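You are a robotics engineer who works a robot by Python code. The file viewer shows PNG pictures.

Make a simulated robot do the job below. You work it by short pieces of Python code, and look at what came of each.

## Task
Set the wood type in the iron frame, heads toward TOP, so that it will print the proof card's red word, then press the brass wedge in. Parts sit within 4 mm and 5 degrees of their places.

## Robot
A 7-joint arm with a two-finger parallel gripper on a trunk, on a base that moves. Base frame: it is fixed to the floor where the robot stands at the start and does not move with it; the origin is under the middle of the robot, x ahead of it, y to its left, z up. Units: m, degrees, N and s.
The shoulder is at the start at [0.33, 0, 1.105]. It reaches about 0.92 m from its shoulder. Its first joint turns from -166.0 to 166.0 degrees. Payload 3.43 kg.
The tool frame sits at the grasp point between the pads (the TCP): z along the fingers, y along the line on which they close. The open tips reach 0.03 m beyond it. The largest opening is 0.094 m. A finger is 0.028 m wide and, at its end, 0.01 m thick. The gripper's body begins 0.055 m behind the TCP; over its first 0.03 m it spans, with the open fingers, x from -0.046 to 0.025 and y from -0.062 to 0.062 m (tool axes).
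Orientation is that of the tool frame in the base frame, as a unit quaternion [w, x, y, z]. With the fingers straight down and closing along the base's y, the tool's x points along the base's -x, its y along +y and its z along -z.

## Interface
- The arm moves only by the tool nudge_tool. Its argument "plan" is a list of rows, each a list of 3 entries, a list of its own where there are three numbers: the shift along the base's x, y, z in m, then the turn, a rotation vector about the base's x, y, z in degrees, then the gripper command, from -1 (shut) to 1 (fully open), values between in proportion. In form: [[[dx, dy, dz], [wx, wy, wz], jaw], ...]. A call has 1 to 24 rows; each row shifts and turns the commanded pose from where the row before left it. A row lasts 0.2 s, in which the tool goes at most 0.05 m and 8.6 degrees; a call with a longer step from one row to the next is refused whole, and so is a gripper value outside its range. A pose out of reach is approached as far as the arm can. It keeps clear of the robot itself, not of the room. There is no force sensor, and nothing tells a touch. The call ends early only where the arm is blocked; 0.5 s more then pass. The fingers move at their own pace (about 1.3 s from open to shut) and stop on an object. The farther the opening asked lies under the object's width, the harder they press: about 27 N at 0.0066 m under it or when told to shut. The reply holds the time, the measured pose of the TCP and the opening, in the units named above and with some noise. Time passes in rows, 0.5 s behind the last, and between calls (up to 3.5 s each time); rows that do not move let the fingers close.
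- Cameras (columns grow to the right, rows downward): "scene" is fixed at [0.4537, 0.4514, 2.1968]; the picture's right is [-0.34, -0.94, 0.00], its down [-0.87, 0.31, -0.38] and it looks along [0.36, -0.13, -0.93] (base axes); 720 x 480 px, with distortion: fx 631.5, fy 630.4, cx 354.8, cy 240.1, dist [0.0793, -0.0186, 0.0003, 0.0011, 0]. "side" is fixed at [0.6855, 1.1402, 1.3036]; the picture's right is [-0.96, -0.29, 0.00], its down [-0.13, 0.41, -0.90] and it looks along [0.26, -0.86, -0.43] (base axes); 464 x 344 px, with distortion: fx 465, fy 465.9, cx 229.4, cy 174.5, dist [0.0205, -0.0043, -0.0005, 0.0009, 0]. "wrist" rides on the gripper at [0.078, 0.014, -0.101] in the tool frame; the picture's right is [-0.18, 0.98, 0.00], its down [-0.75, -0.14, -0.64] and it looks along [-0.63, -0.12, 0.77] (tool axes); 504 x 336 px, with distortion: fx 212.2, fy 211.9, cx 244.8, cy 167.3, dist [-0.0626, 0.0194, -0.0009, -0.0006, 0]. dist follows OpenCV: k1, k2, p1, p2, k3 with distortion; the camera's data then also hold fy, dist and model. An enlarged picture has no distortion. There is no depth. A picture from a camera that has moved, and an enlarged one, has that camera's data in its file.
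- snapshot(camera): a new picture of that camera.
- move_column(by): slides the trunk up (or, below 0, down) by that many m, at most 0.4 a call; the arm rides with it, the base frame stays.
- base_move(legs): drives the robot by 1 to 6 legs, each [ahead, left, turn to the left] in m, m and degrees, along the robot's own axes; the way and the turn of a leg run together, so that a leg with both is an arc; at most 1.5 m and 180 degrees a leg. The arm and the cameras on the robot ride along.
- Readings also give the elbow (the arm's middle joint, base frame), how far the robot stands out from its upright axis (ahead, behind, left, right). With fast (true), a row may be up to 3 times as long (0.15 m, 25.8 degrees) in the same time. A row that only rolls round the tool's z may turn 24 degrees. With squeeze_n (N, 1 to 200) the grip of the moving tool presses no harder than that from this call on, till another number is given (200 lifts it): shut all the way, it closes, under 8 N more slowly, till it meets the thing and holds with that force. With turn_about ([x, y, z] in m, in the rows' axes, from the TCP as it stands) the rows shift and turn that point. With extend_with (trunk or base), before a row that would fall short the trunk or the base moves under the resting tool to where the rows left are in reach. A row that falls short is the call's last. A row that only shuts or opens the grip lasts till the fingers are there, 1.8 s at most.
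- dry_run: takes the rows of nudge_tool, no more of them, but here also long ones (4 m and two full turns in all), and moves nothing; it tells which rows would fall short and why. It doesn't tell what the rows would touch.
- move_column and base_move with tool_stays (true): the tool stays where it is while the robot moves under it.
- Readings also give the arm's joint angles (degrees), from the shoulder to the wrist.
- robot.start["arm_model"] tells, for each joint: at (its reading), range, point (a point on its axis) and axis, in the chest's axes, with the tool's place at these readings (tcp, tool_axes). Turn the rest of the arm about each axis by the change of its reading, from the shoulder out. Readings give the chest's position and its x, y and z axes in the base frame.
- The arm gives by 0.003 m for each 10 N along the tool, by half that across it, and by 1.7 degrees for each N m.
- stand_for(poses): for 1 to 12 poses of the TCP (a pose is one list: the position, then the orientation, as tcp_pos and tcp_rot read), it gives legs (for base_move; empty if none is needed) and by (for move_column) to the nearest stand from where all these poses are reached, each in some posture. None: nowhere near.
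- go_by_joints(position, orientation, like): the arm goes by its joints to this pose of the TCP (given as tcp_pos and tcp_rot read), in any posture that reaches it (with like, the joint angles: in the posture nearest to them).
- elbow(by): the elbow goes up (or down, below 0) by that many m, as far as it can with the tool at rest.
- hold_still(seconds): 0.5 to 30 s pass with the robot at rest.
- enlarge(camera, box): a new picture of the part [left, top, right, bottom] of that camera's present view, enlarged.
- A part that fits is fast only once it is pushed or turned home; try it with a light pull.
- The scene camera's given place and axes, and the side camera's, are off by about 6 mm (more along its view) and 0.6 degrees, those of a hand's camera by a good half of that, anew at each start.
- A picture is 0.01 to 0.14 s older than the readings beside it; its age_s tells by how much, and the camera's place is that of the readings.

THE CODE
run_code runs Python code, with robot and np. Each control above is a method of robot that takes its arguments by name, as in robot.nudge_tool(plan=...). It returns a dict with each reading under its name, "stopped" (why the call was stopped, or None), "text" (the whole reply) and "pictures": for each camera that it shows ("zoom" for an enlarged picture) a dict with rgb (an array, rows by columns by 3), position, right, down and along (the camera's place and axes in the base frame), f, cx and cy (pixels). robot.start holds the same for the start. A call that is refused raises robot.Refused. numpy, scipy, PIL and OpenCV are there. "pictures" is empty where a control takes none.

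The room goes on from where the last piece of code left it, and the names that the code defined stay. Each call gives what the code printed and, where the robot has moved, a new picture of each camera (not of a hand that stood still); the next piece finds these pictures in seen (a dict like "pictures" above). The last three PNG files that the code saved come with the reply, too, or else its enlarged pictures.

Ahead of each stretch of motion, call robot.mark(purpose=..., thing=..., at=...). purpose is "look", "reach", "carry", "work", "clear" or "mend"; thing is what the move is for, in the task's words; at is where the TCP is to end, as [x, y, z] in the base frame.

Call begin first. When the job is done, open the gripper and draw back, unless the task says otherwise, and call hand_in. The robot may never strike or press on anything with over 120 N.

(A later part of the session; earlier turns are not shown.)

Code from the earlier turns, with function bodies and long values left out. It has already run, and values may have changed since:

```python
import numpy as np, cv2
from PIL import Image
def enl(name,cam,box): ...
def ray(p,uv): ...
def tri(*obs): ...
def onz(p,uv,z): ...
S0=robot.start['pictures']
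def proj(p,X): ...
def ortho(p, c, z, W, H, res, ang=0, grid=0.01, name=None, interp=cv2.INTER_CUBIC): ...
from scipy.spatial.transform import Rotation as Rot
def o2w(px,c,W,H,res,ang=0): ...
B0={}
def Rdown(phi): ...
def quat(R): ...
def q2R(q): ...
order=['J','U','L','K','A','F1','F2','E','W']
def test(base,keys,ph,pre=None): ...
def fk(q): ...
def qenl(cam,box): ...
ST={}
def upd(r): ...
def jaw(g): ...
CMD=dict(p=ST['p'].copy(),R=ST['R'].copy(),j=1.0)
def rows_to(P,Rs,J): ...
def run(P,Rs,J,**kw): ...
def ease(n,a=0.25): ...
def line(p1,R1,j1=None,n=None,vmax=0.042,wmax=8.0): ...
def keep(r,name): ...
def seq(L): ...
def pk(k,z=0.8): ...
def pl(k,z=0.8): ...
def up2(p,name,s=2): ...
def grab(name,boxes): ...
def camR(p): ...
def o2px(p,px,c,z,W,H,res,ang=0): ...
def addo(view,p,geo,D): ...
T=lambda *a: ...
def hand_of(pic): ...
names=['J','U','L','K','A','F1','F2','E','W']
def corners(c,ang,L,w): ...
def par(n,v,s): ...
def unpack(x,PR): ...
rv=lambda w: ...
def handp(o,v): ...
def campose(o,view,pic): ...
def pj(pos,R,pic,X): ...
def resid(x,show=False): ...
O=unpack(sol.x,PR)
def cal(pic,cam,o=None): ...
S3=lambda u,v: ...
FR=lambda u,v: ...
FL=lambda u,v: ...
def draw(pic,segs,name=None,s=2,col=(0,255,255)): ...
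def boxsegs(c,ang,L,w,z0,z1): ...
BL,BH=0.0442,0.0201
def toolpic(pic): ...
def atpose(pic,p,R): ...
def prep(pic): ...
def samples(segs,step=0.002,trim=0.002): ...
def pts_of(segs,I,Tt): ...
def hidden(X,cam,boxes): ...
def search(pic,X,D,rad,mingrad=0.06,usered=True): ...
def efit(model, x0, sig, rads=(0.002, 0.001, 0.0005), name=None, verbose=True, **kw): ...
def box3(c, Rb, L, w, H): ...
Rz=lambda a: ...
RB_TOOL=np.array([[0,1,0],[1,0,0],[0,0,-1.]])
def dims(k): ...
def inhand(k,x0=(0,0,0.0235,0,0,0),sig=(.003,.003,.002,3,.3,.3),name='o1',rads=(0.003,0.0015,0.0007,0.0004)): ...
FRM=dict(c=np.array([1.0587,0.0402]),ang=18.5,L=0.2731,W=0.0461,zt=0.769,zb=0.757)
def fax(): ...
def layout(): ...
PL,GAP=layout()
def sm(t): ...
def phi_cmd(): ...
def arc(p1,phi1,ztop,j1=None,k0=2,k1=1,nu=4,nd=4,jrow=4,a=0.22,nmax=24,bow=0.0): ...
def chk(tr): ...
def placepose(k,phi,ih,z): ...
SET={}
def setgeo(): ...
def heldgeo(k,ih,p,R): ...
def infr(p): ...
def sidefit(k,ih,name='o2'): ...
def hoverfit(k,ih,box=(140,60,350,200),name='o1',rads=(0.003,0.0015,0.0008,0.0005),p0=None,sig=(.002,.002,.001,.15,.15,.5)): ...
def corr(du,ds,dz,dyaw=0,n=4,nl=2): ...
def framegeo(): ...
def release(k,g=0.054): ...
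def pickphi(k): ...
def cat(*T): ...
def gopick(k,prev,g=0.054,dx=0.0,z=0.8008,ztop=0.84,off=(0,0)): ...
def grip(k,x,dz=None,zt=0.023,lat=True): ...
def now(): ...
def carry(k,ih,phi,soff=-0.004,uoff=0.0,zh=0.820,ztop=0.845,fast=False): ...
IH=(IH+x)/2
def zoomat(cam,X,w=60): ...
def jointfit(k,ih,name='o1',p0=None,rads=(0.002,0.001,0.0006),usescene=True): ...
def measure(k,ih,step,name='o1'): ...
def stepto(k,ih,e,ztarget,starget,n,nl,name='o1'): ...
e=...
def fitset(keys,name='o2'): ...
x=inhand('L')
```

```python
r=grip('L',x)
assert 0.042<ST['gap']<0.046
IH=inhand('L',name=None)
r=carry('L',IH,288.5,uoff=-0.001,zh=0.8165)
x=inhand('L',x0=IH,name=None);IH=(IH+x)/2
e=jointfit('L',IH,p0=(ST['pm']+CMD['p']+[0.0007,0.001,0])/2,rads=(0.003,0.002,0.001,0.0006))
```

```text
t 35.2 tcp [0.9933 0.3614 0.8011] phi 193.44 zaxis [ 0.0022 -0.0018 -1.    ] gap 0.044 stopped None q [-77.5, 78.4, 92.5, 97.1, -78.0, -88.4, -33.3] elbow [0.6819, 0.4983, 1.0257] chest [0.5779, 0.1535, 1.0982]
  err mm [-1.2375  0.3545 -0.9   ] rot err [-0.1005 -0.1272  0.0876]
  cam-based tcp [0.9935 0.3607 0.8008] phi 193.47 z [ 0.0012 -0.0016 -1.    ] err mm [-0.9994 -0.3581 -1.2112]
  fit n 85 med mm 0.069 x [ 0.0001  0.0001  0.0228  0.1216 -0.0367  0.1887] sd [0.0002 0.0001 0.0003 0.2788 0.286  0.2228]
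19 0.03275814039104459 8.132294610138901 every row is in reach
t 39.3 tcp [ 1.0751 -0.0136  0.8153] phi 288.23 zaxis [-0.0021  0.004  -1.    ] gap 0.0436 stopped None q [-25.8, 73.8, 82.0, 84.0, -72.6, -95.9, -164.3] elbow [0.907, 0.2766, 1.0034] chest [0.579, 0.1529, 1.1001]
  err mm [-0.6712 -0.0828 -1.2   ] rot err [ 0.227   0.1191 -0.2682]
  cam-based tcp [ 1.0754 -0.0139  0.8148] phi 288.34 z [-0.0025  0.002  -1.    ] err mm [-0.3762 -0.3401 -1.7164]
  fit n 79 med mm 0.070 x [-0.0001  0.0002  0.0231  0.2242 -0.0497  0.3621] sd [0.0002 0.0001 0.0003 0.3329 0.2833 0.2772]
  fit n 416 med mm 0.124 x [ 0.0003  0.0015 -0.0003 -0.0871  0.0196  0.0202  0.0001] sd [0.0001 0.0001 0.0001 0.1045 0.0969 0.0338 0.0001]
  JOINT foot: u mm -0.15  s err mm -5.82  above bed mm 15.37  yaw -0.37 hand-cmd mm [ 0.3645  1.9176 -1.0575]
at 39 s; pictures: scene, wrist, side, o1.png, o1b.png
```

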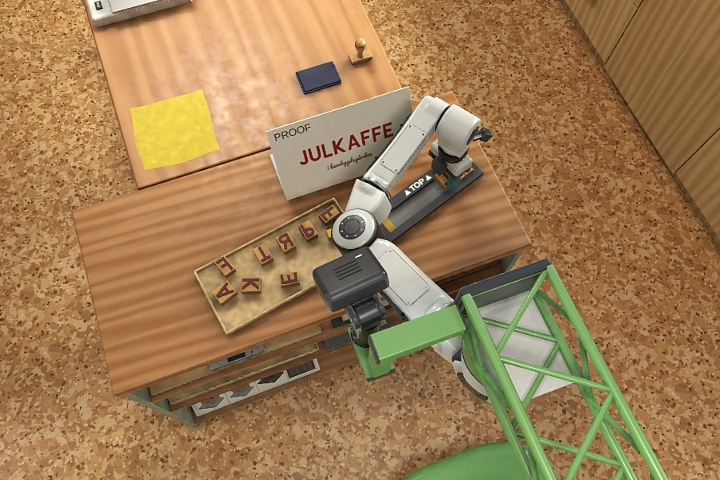

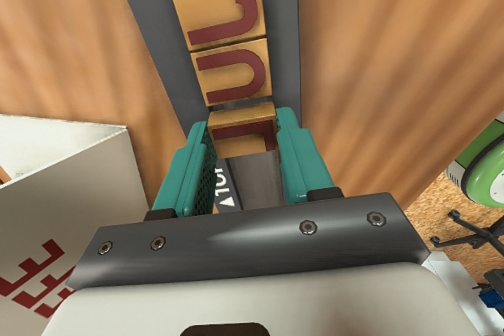

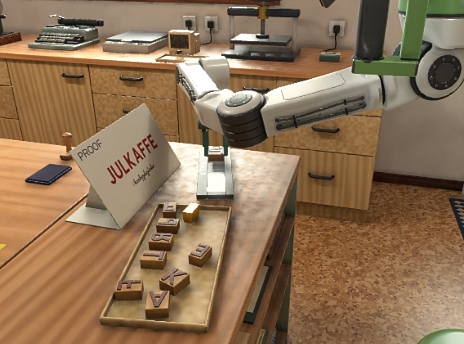

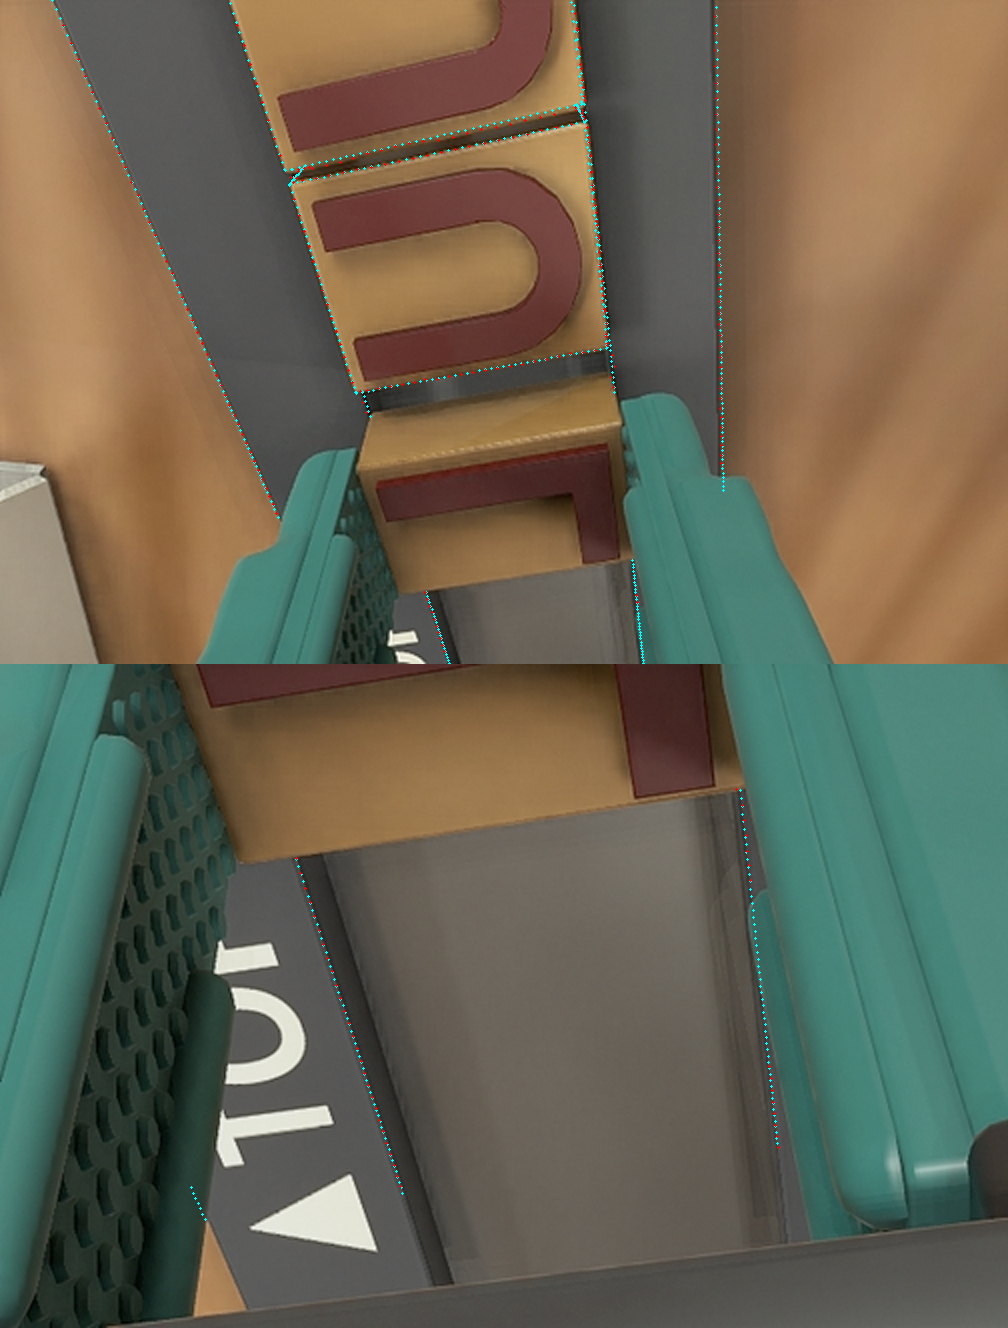

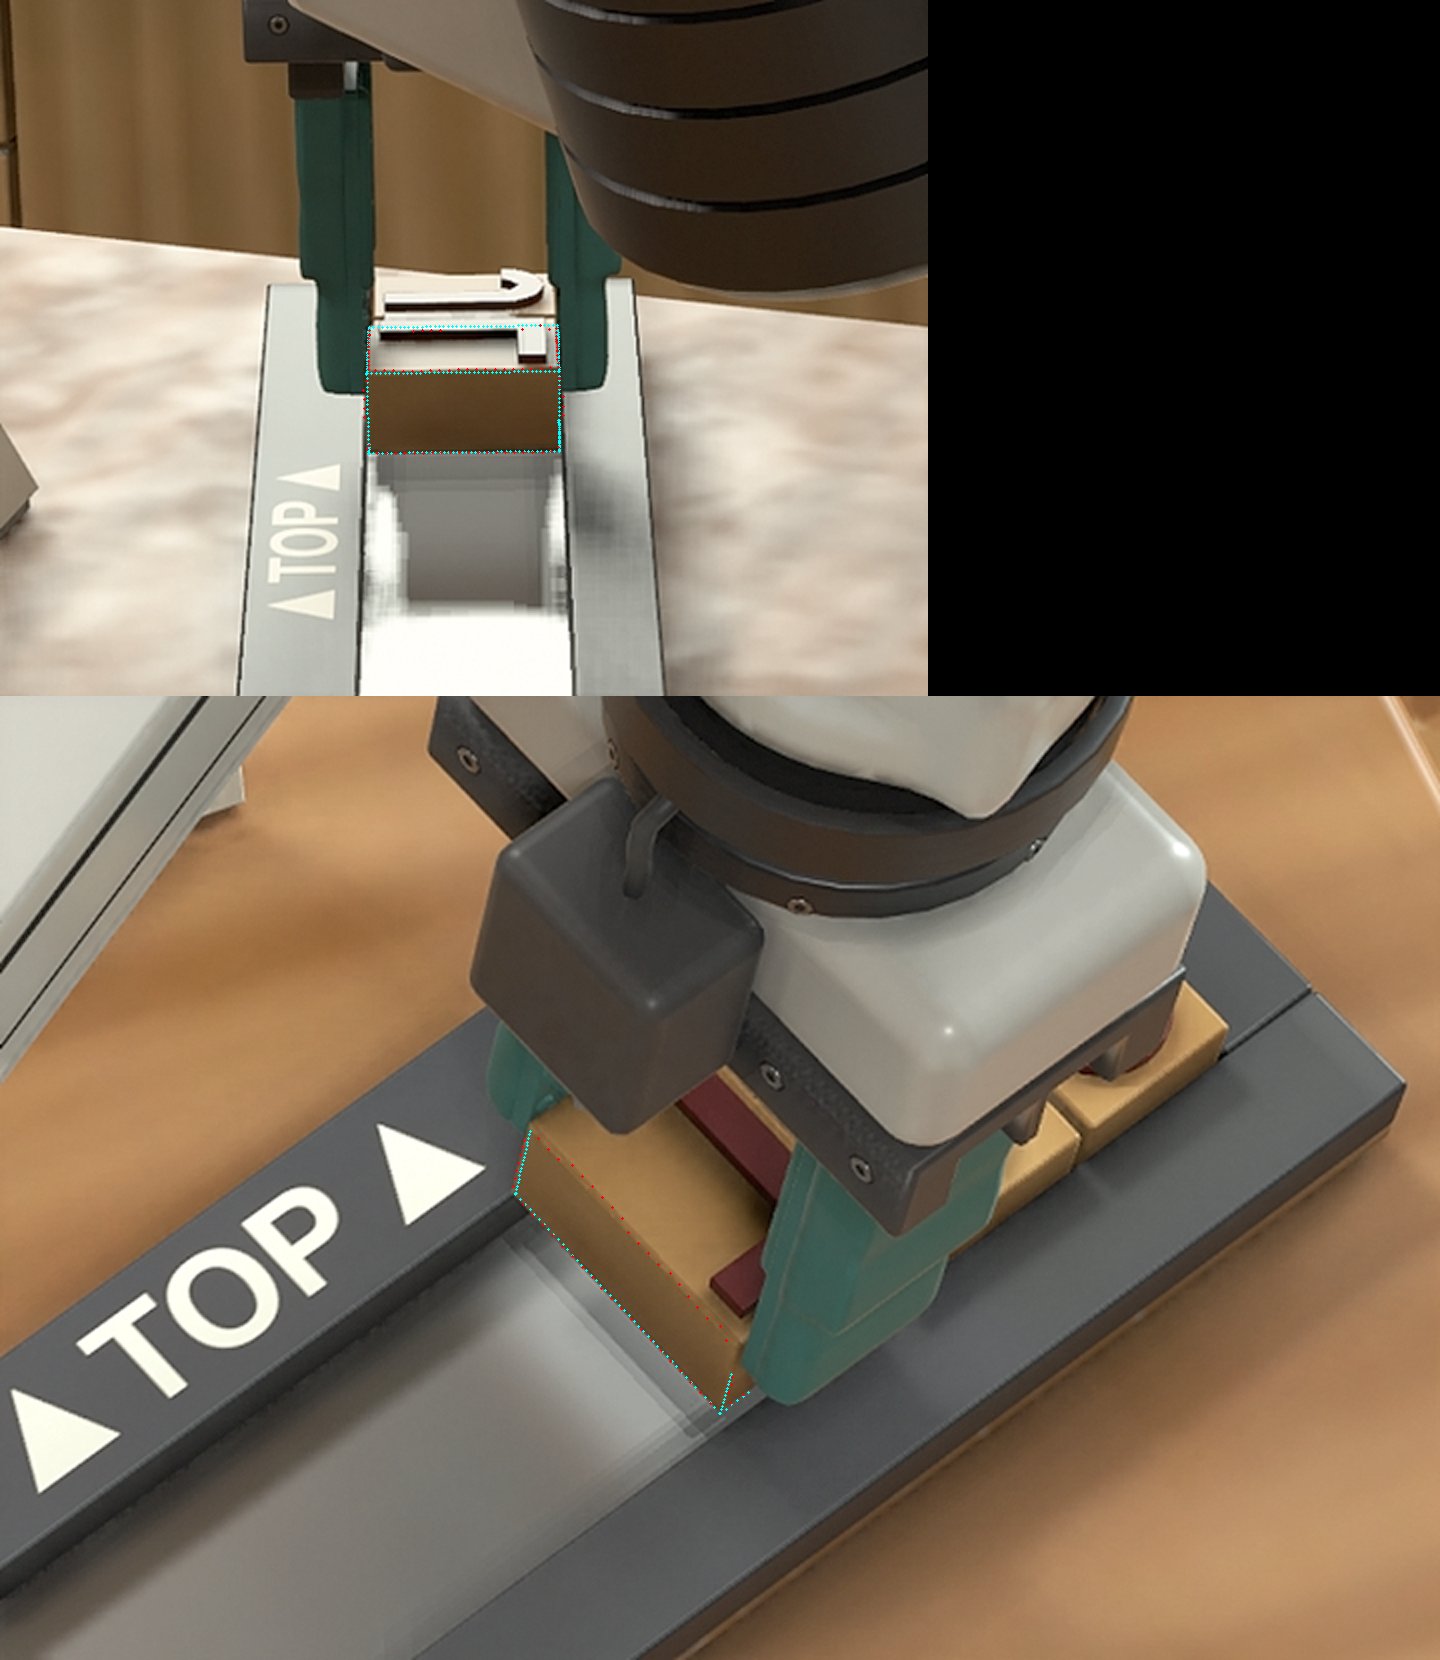

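```python
e2=e.copy();e2[0]-=0.0003
e=stepto('L',IH,e2,0.0004,0.0001,5,5)
```

```text
t 40.5 tcp [ 1.0769 -0.0204  0.7999] phi 288.23 zaxis [-0.0021  0.004  -1.    ] gap 0.0436 stopped None q [-24.9, 72.6, 82.5, 82.6, -71.3, -94.7, -163.9] elbow [0.9075, 0.2715, 0.9971] chest [0.5789, 0.153, 1.1001]
  err mm [-1.1792 -1.4108 -1.6273] rot err [ 0.227   0.1191 -0.2682]
  cam-based tcp [ 1.0765 -0.0195  0.8003] phi 288.22 z [-0.      0.0014 -1.    ] err mm [-1.569  -0.5052 -1.2192]
  fit n 371 med mm 0.090 x [-0.0009  0.0001  0.0006  0.0385  0.1702  0.0795  0.0001] sd [0.0001 0.0001 0.0001 0.1072 0.1004 0.0454 0.0001]
  JOINT foot: u mm -0.52  s err mm -0.37  above bed mm 0.98  yaw -0.37 hand-cmd mm [-0.4988  2.0175 -0.4803]
at 41 s; pictures: scene, wrist, side, o1.png, o1b.png
```

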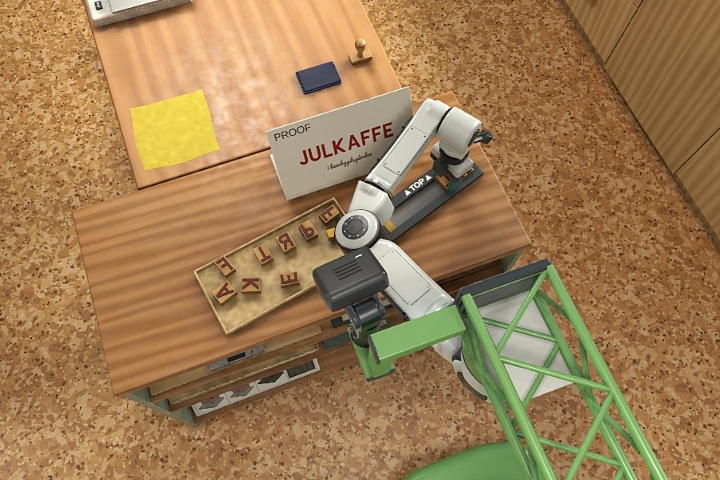

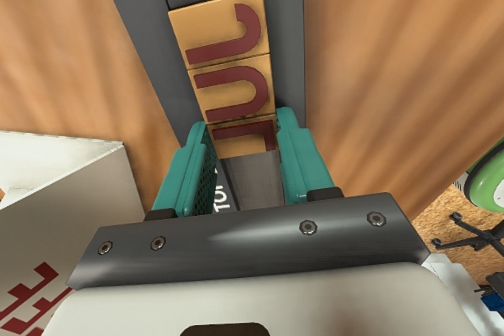

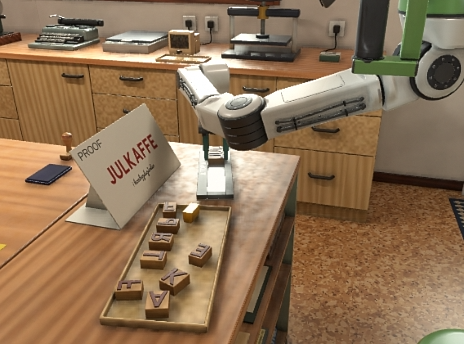

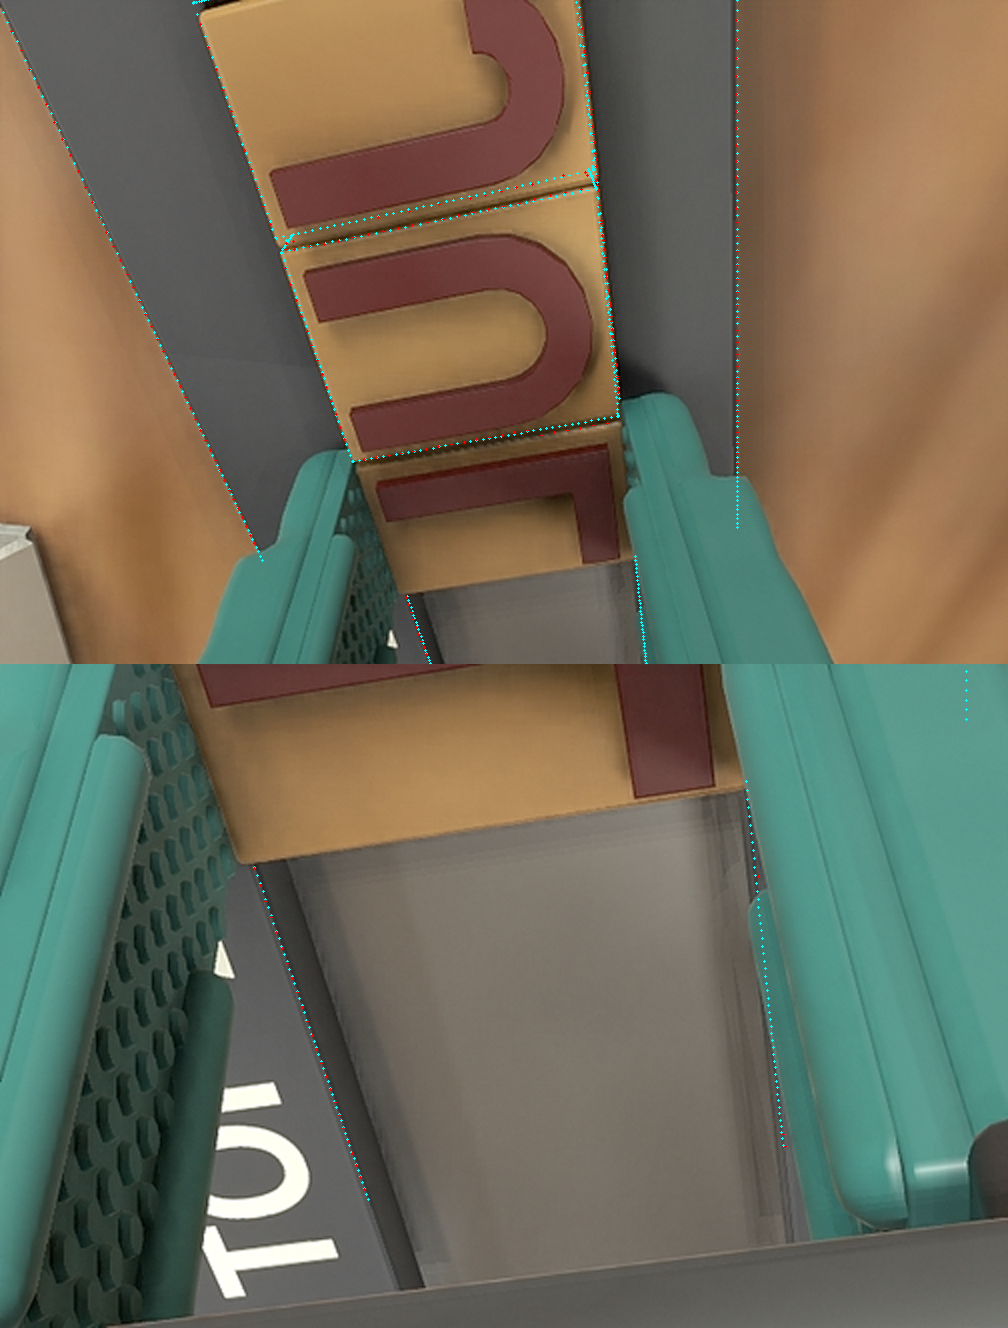

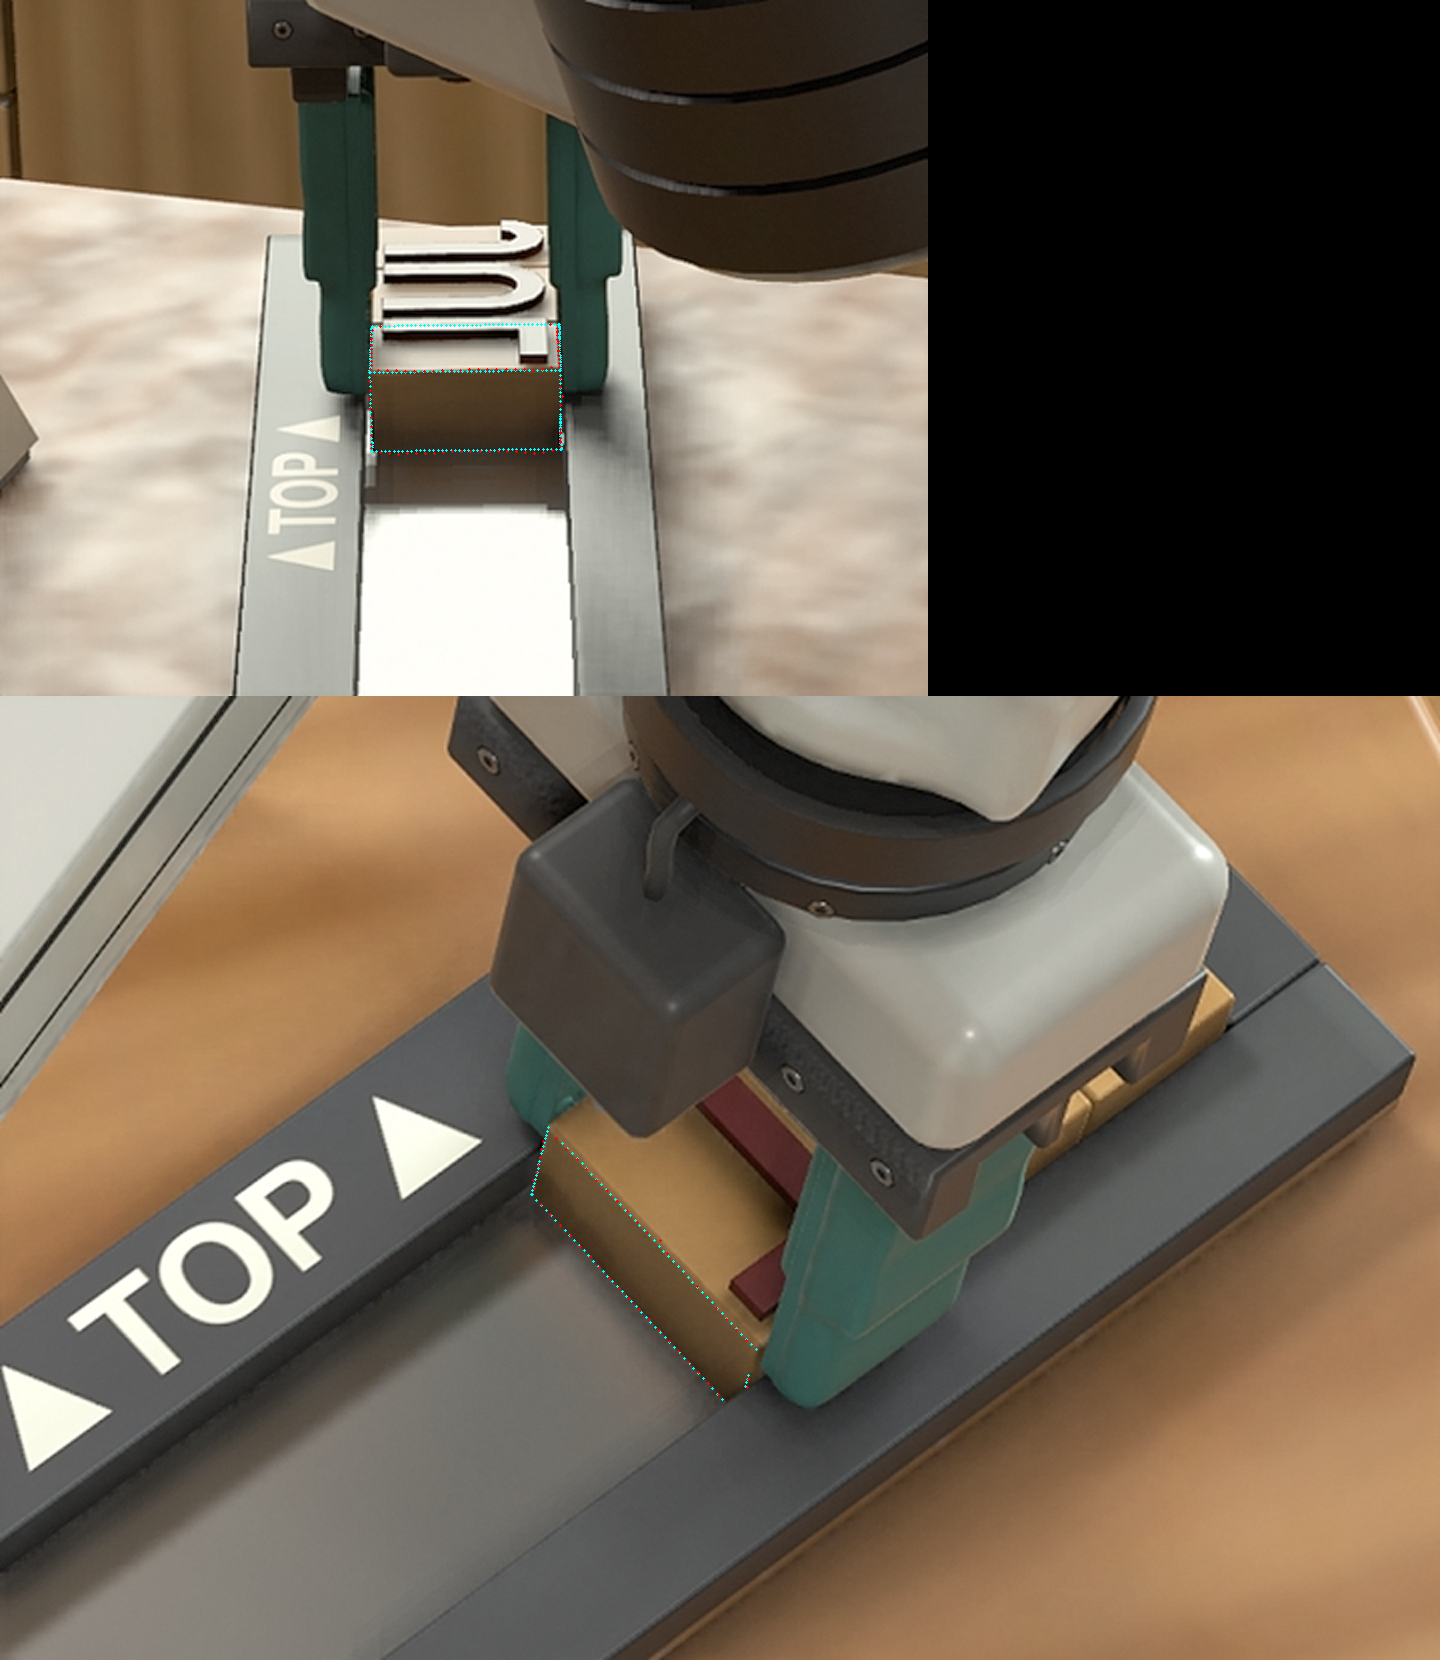

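```python
SET['L']=(e[0],PL['L']+e[1],e[3])
def pdist(A,B):
    def sd(p,Q): return -cv2.pointPolygonTest((Q*1e4).astype(np.float32),tuple(float(v) for v in p*1e4),True)/1e4
    return min(min(sd(p,B) for p in A),min(sd(p,A) for p in B))
OTH={k:corners(O[k][:2],O[k][2],*dims(k)[:2]) for k in names}
for k in 'RP': OTH[k]=corners(B0[k]['c']+[0.004,-0.0053],B0[k]['ang'],BL,B0[k]['w'])
def clear(k,g,dx,dy,gone):
    R=Rdown(pickphi(k));c=O[k][:2]+R[:2,0]*dx+R[:2,1]*dy;out=[]
    for s in(1,-1):
        F=corners(c+R[:2,1]*s*(g/2+0.00525),np.degrees(np.arctan2(R[1,1],R[0,1])),0.0105,0.028)
        d,n=min((pdist(F,Q),n) for n,Q in OTH.items() if n!=k and n not in gone);out.append((n,round(d*1e3,1)))
    return out
for dx in(0,-0.002,-0.004,0.002):
    for dy in (0,-0.001,0.001): print('K',dx,dy,clear('K',0.051,dx,dy,['J','U','L']))
for i,k in enumerate(order[4:]): print(k,pickphi(k),clear(k,0.054,0,0,order[:4+i]))
```

```text
K 0 0 [('A', -0.3), ('E', 30.9)]
K 0 -0.001 [('A', 0.5), ('E', 30.0)]
K 0 0.001 [('A', -1.0), ('E', 31.9)]
K -0.002 0 [('A', 1.0), ('E', 30.6)]
K -0.002 -0.001 [('A', 1.8), ('E', 29.6)]
K -0.002 0.001 [('A', 0.2), ('E', 31.6)]
K -0.004 0 [('A', 2.2), ('E', 30.3)]
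K -0.004 -0.001 [('A', 3.0), ('E', 29.3)]
K -0.004 0.001 [('A', 1.5), ('E', 31.2)]
K 0.002 0 [('A', -1.5), ('E', 31.3)]
K 0.002 -0.001 [('A', -0.7), ('E', 30.3)]
K 0.002 0.001 [('A', -2.3), ('E', 32.3)]
A 200.3447701634933 [('F1', 55.1), ('F1', 16.6)]
F1 110.25309562620382 [('R', 131.2), ('E', 95.6)]
F2 199.69091332991832 [('P', 11.5), ('W', 40.0)]
E 171.67197633021536 [('R', 60.1), ('R', 60.7)]
W 177.63786977134617 [('P', 6.5), ('P', 71.0)]
at 41 s; pictures: none, as the robot has not moved
```

```python
Rk=Rdown(pickphi('K'))
r=gopick('K','L',g=0.050,dx=-0.0035,z=0.8135,off=Rk[:2,1]*-0.0005+np.array([0.0007,0]))
x=inhand('K',x0=(0.0035,0.0005,0.035,0,0,0))
fitset(['J','U','L'])
```

```text
t 41.5 tcp [ 1.0767 -0.0189  0.8006] phi 288.80 zaxis [-0.0016  0.0012 -1.    ] gap 0.0501 stopped None q [-24.9, 72.5, 82.5, 82.5, -71.2, -94.7, -164.4] elbow [0.9082, 0.2651, 0.9963] chest [0.5789, 0.153, 1.1001]
  err mm [-1.3792  0.0892 -0.9273] rot err [0.067  0.093  0.3047]
24 rows; max step 0.03511586126788693 8.126519382415296 every row is in reach
t 46.8 tcp [0.9799 0.5203 0.8124] phi 161.94 zaxis [ 0.0023  0.0017 -1.    ] gap 0.0501 stopped None q [-84.5, 78.5, 88.2, 78.2, -78.3, -88.7, 24.5] elbow [0.6398, 0.5117, 1.0347] chest [0.5795, 0.1519, 1.1047]
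  err mm [-2.0124 -0.0112 -1.1   ] rot err [ 0.0949 -0.1313  0.2153]
  cam-based tcp [0.9813 0.5198 0.8129] phi 161.97 z [ 0.0011  0.0012 -1.    ] err mm [-0.5665 -0.5423 -0.5701]
  fit n 107 med mm 0.079 x [0.0032 0.0007 0.0365 0.4068 0.0965 0.3694] sd [0.0001 0.0001 0.0003 0.2146 0.2747 0.2371]
   J u -0.09  s err 0.78  yaw -0.19
   U u -0.02  s err -0.47  yaw 0.26
   L u -0.02  s err -0.00  yaw 0.33
at 47 s; pictures: scene, wrist, side, o1.png, o2.png
```

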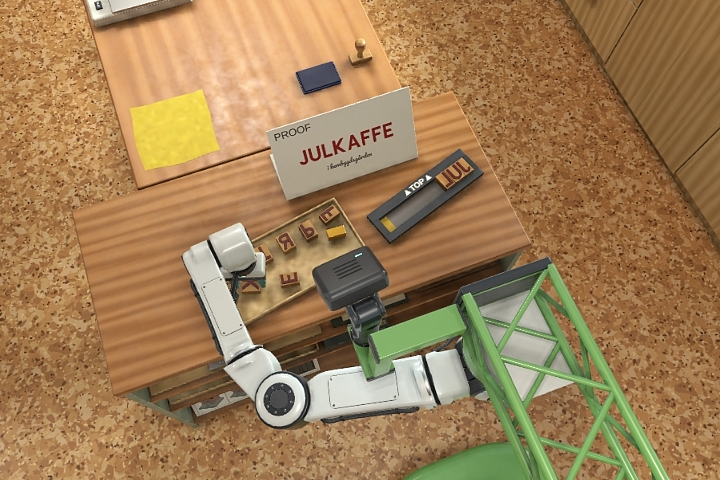

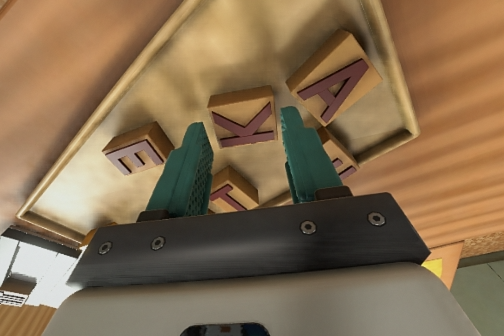

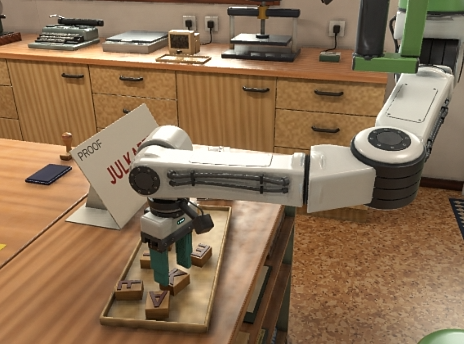

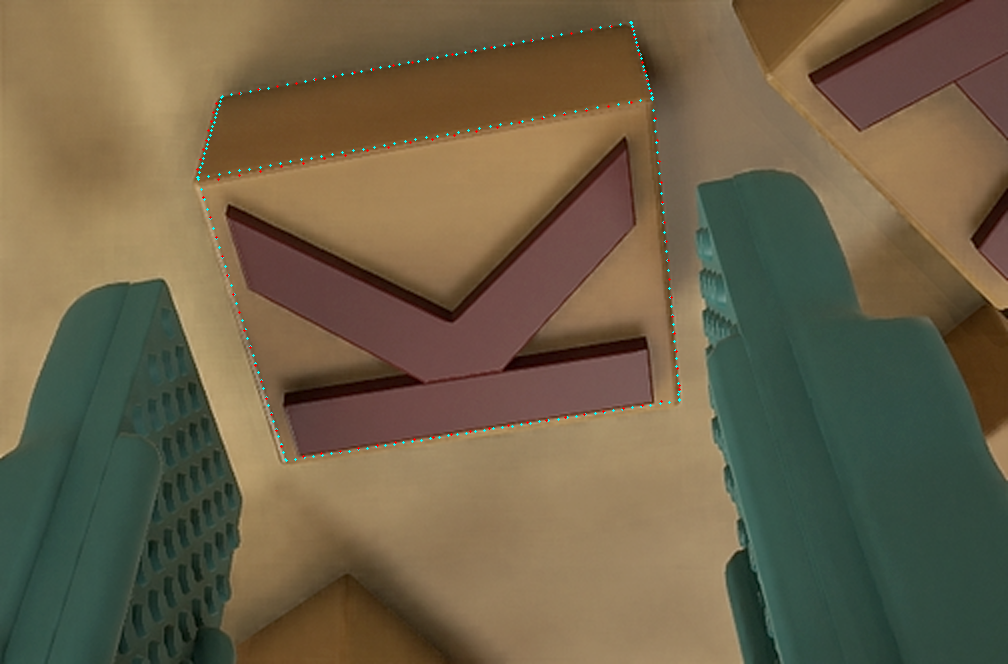

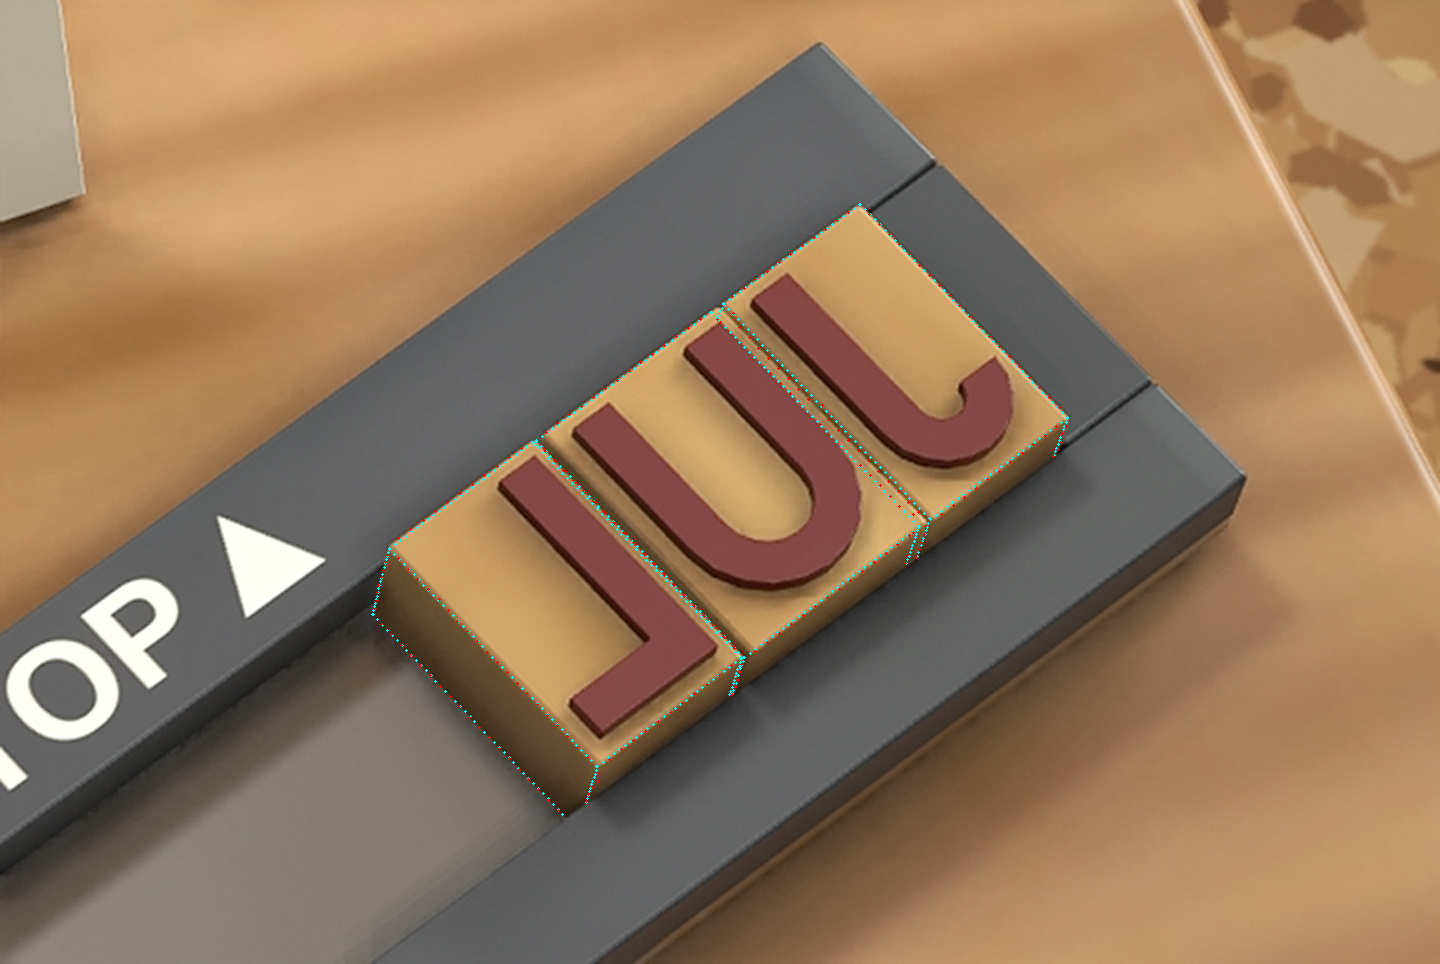

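```python
robot.mark(purpose='reach',thing='wood type K',at=[float(v) for v in CMD['p']-[0,0,0.013]])
t=corr(0,0,-0.0128,n=3)
r=run(t[0]+[t[0][-1]],t[1]+[t[1][-1]],t[2]+[jaw(0.038)]);now()
x=inhand('K',x0=(0.0032,0,0.0235,0,0,0))
```

```text
t 48.6 tcp [0.9813 0.5199 0.7997] phi 161.94 zaxis [ 0.0023  0.0017 -1.    ] gap 0.0442 stopped None q [-84.4, 77.4, 88.7, 77.7, -77.3, -87.9, 24.7] elbow [0.6413, 0.5098, 1.0303] chest [0.5795, 0.1519, 1.1047]
  err mm [-0.6124 -0.4112 -1.    ] rot err [ 0.0949 -0.1313  0.2153]
  cam-based tcp [0.9817 0.5194 0.799 ] phi 162.09 z [ 0.0023  0.0012 -1.    ] err mm [-0.2621 -0.8963 -1.6821]
  fit n 89 med mm 0.059 x [ 0.0044  0.0002  0.0231 -0.2602  0.1238  0.3405] sd [0.0001 0.0001 0.0003 0.2638 0.2785 0.2333]
at 49 s; pictures: scene, wrist, side, o1.png
```

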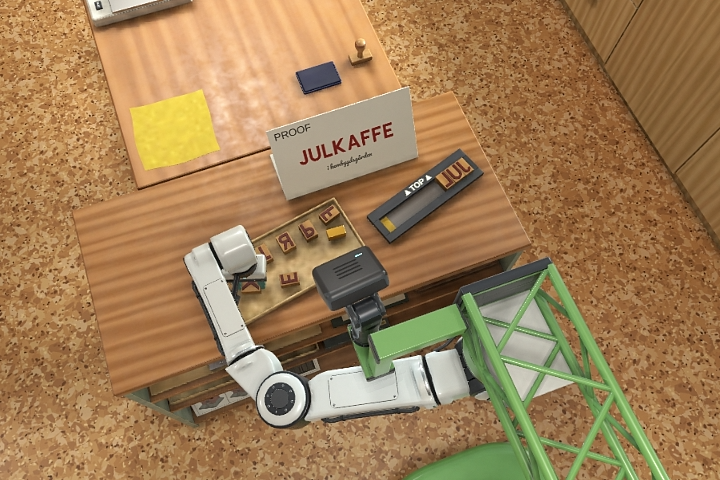

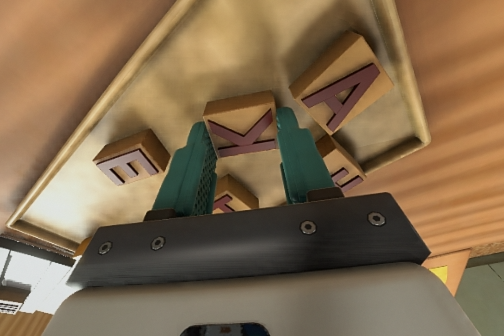

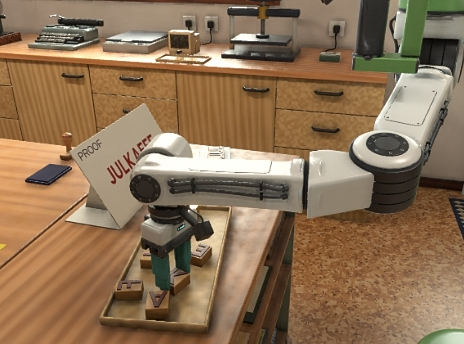

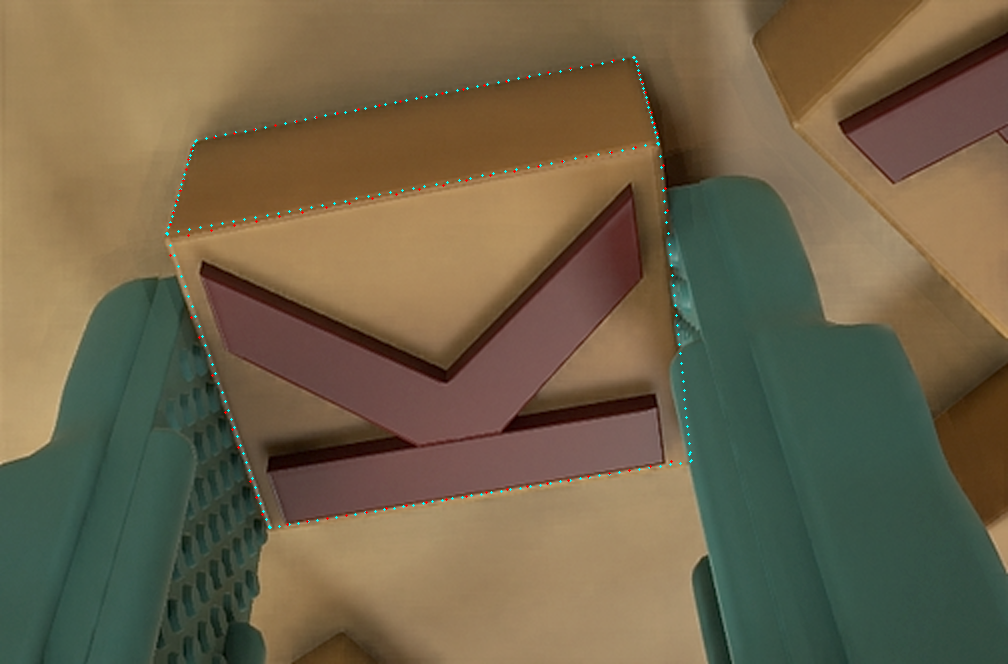

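```python
IH=x
def tohover(k,IH,phi,uoff,**kw):
    r=carry(k,IH,phi,uoff=uoff,zh=kw.pop('zh',0.8165),**kw)
    x=inhand(k,x0=IH,name=None);print('  slip',(x-IH)[:3]*1e3);IH=(IH+x)/2
    e=jointfit(k,IH,p0=(ST['pm']+CMD['p']+[0.0007,0.0015,0])/2,rads=(0.003,0.002,0.001,0.0006))
    return IH,e
IH,e=tohover('K',IH,108.5,-0.0006,soff=-0.0035)
```

```text
20 0.04132089149926554 4.264927695057889 every row is in reach
t 52.9 tcp [1.067  0.0122 0.8142] phi 108.55 zaxis [-0.0003 -0.0072 -1.    ] gap 0.0439 stopped None q [-30.4, 78.7, 88.8, 87.5, -78.5, -90.2, 14.6] elbow [0.902, 0.3029, 1.0302] chest [0.5783, 0.1523, 1.1007]
  err mm [-0.4194  0.435  -2.3   ] rot err [-0.4128  0.0148  0.0517]
  cam-based tcp [1.0675 0.0122 0.8155] phi 108.40 z [-0.0034 -0.005  -1.    ] err mm [ 0.0808  0.3959 -1.041 ]
  fit n 90 med mm 0.091 x [ 0.0045  0.0003  0.0229 -0.5904  0.2165  0.3955] sd [0.0002 0.0001 0.0003 0.2872 0.2735 0.2315]
  slip [ 0.0641  0.1239 -0.2583]
  fit n 470 med mm 0.126 x [ 0.0006 -0.0009 -0.0004  0.2058  0.237   0.2266  0.0001] sd [0.0001 0.0001 0.0001 0.0766 0.0949 0.0356 0.0001]
  JOINT foot: u mm -0.04  s err mm -3.40  above bed mm 15.18  yaw 0.63 hand-cmd mm [ 0.88   0.043 -1.215]
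at 53 s; pictures: scene, wrist, side, o1.png, o1b.png
```

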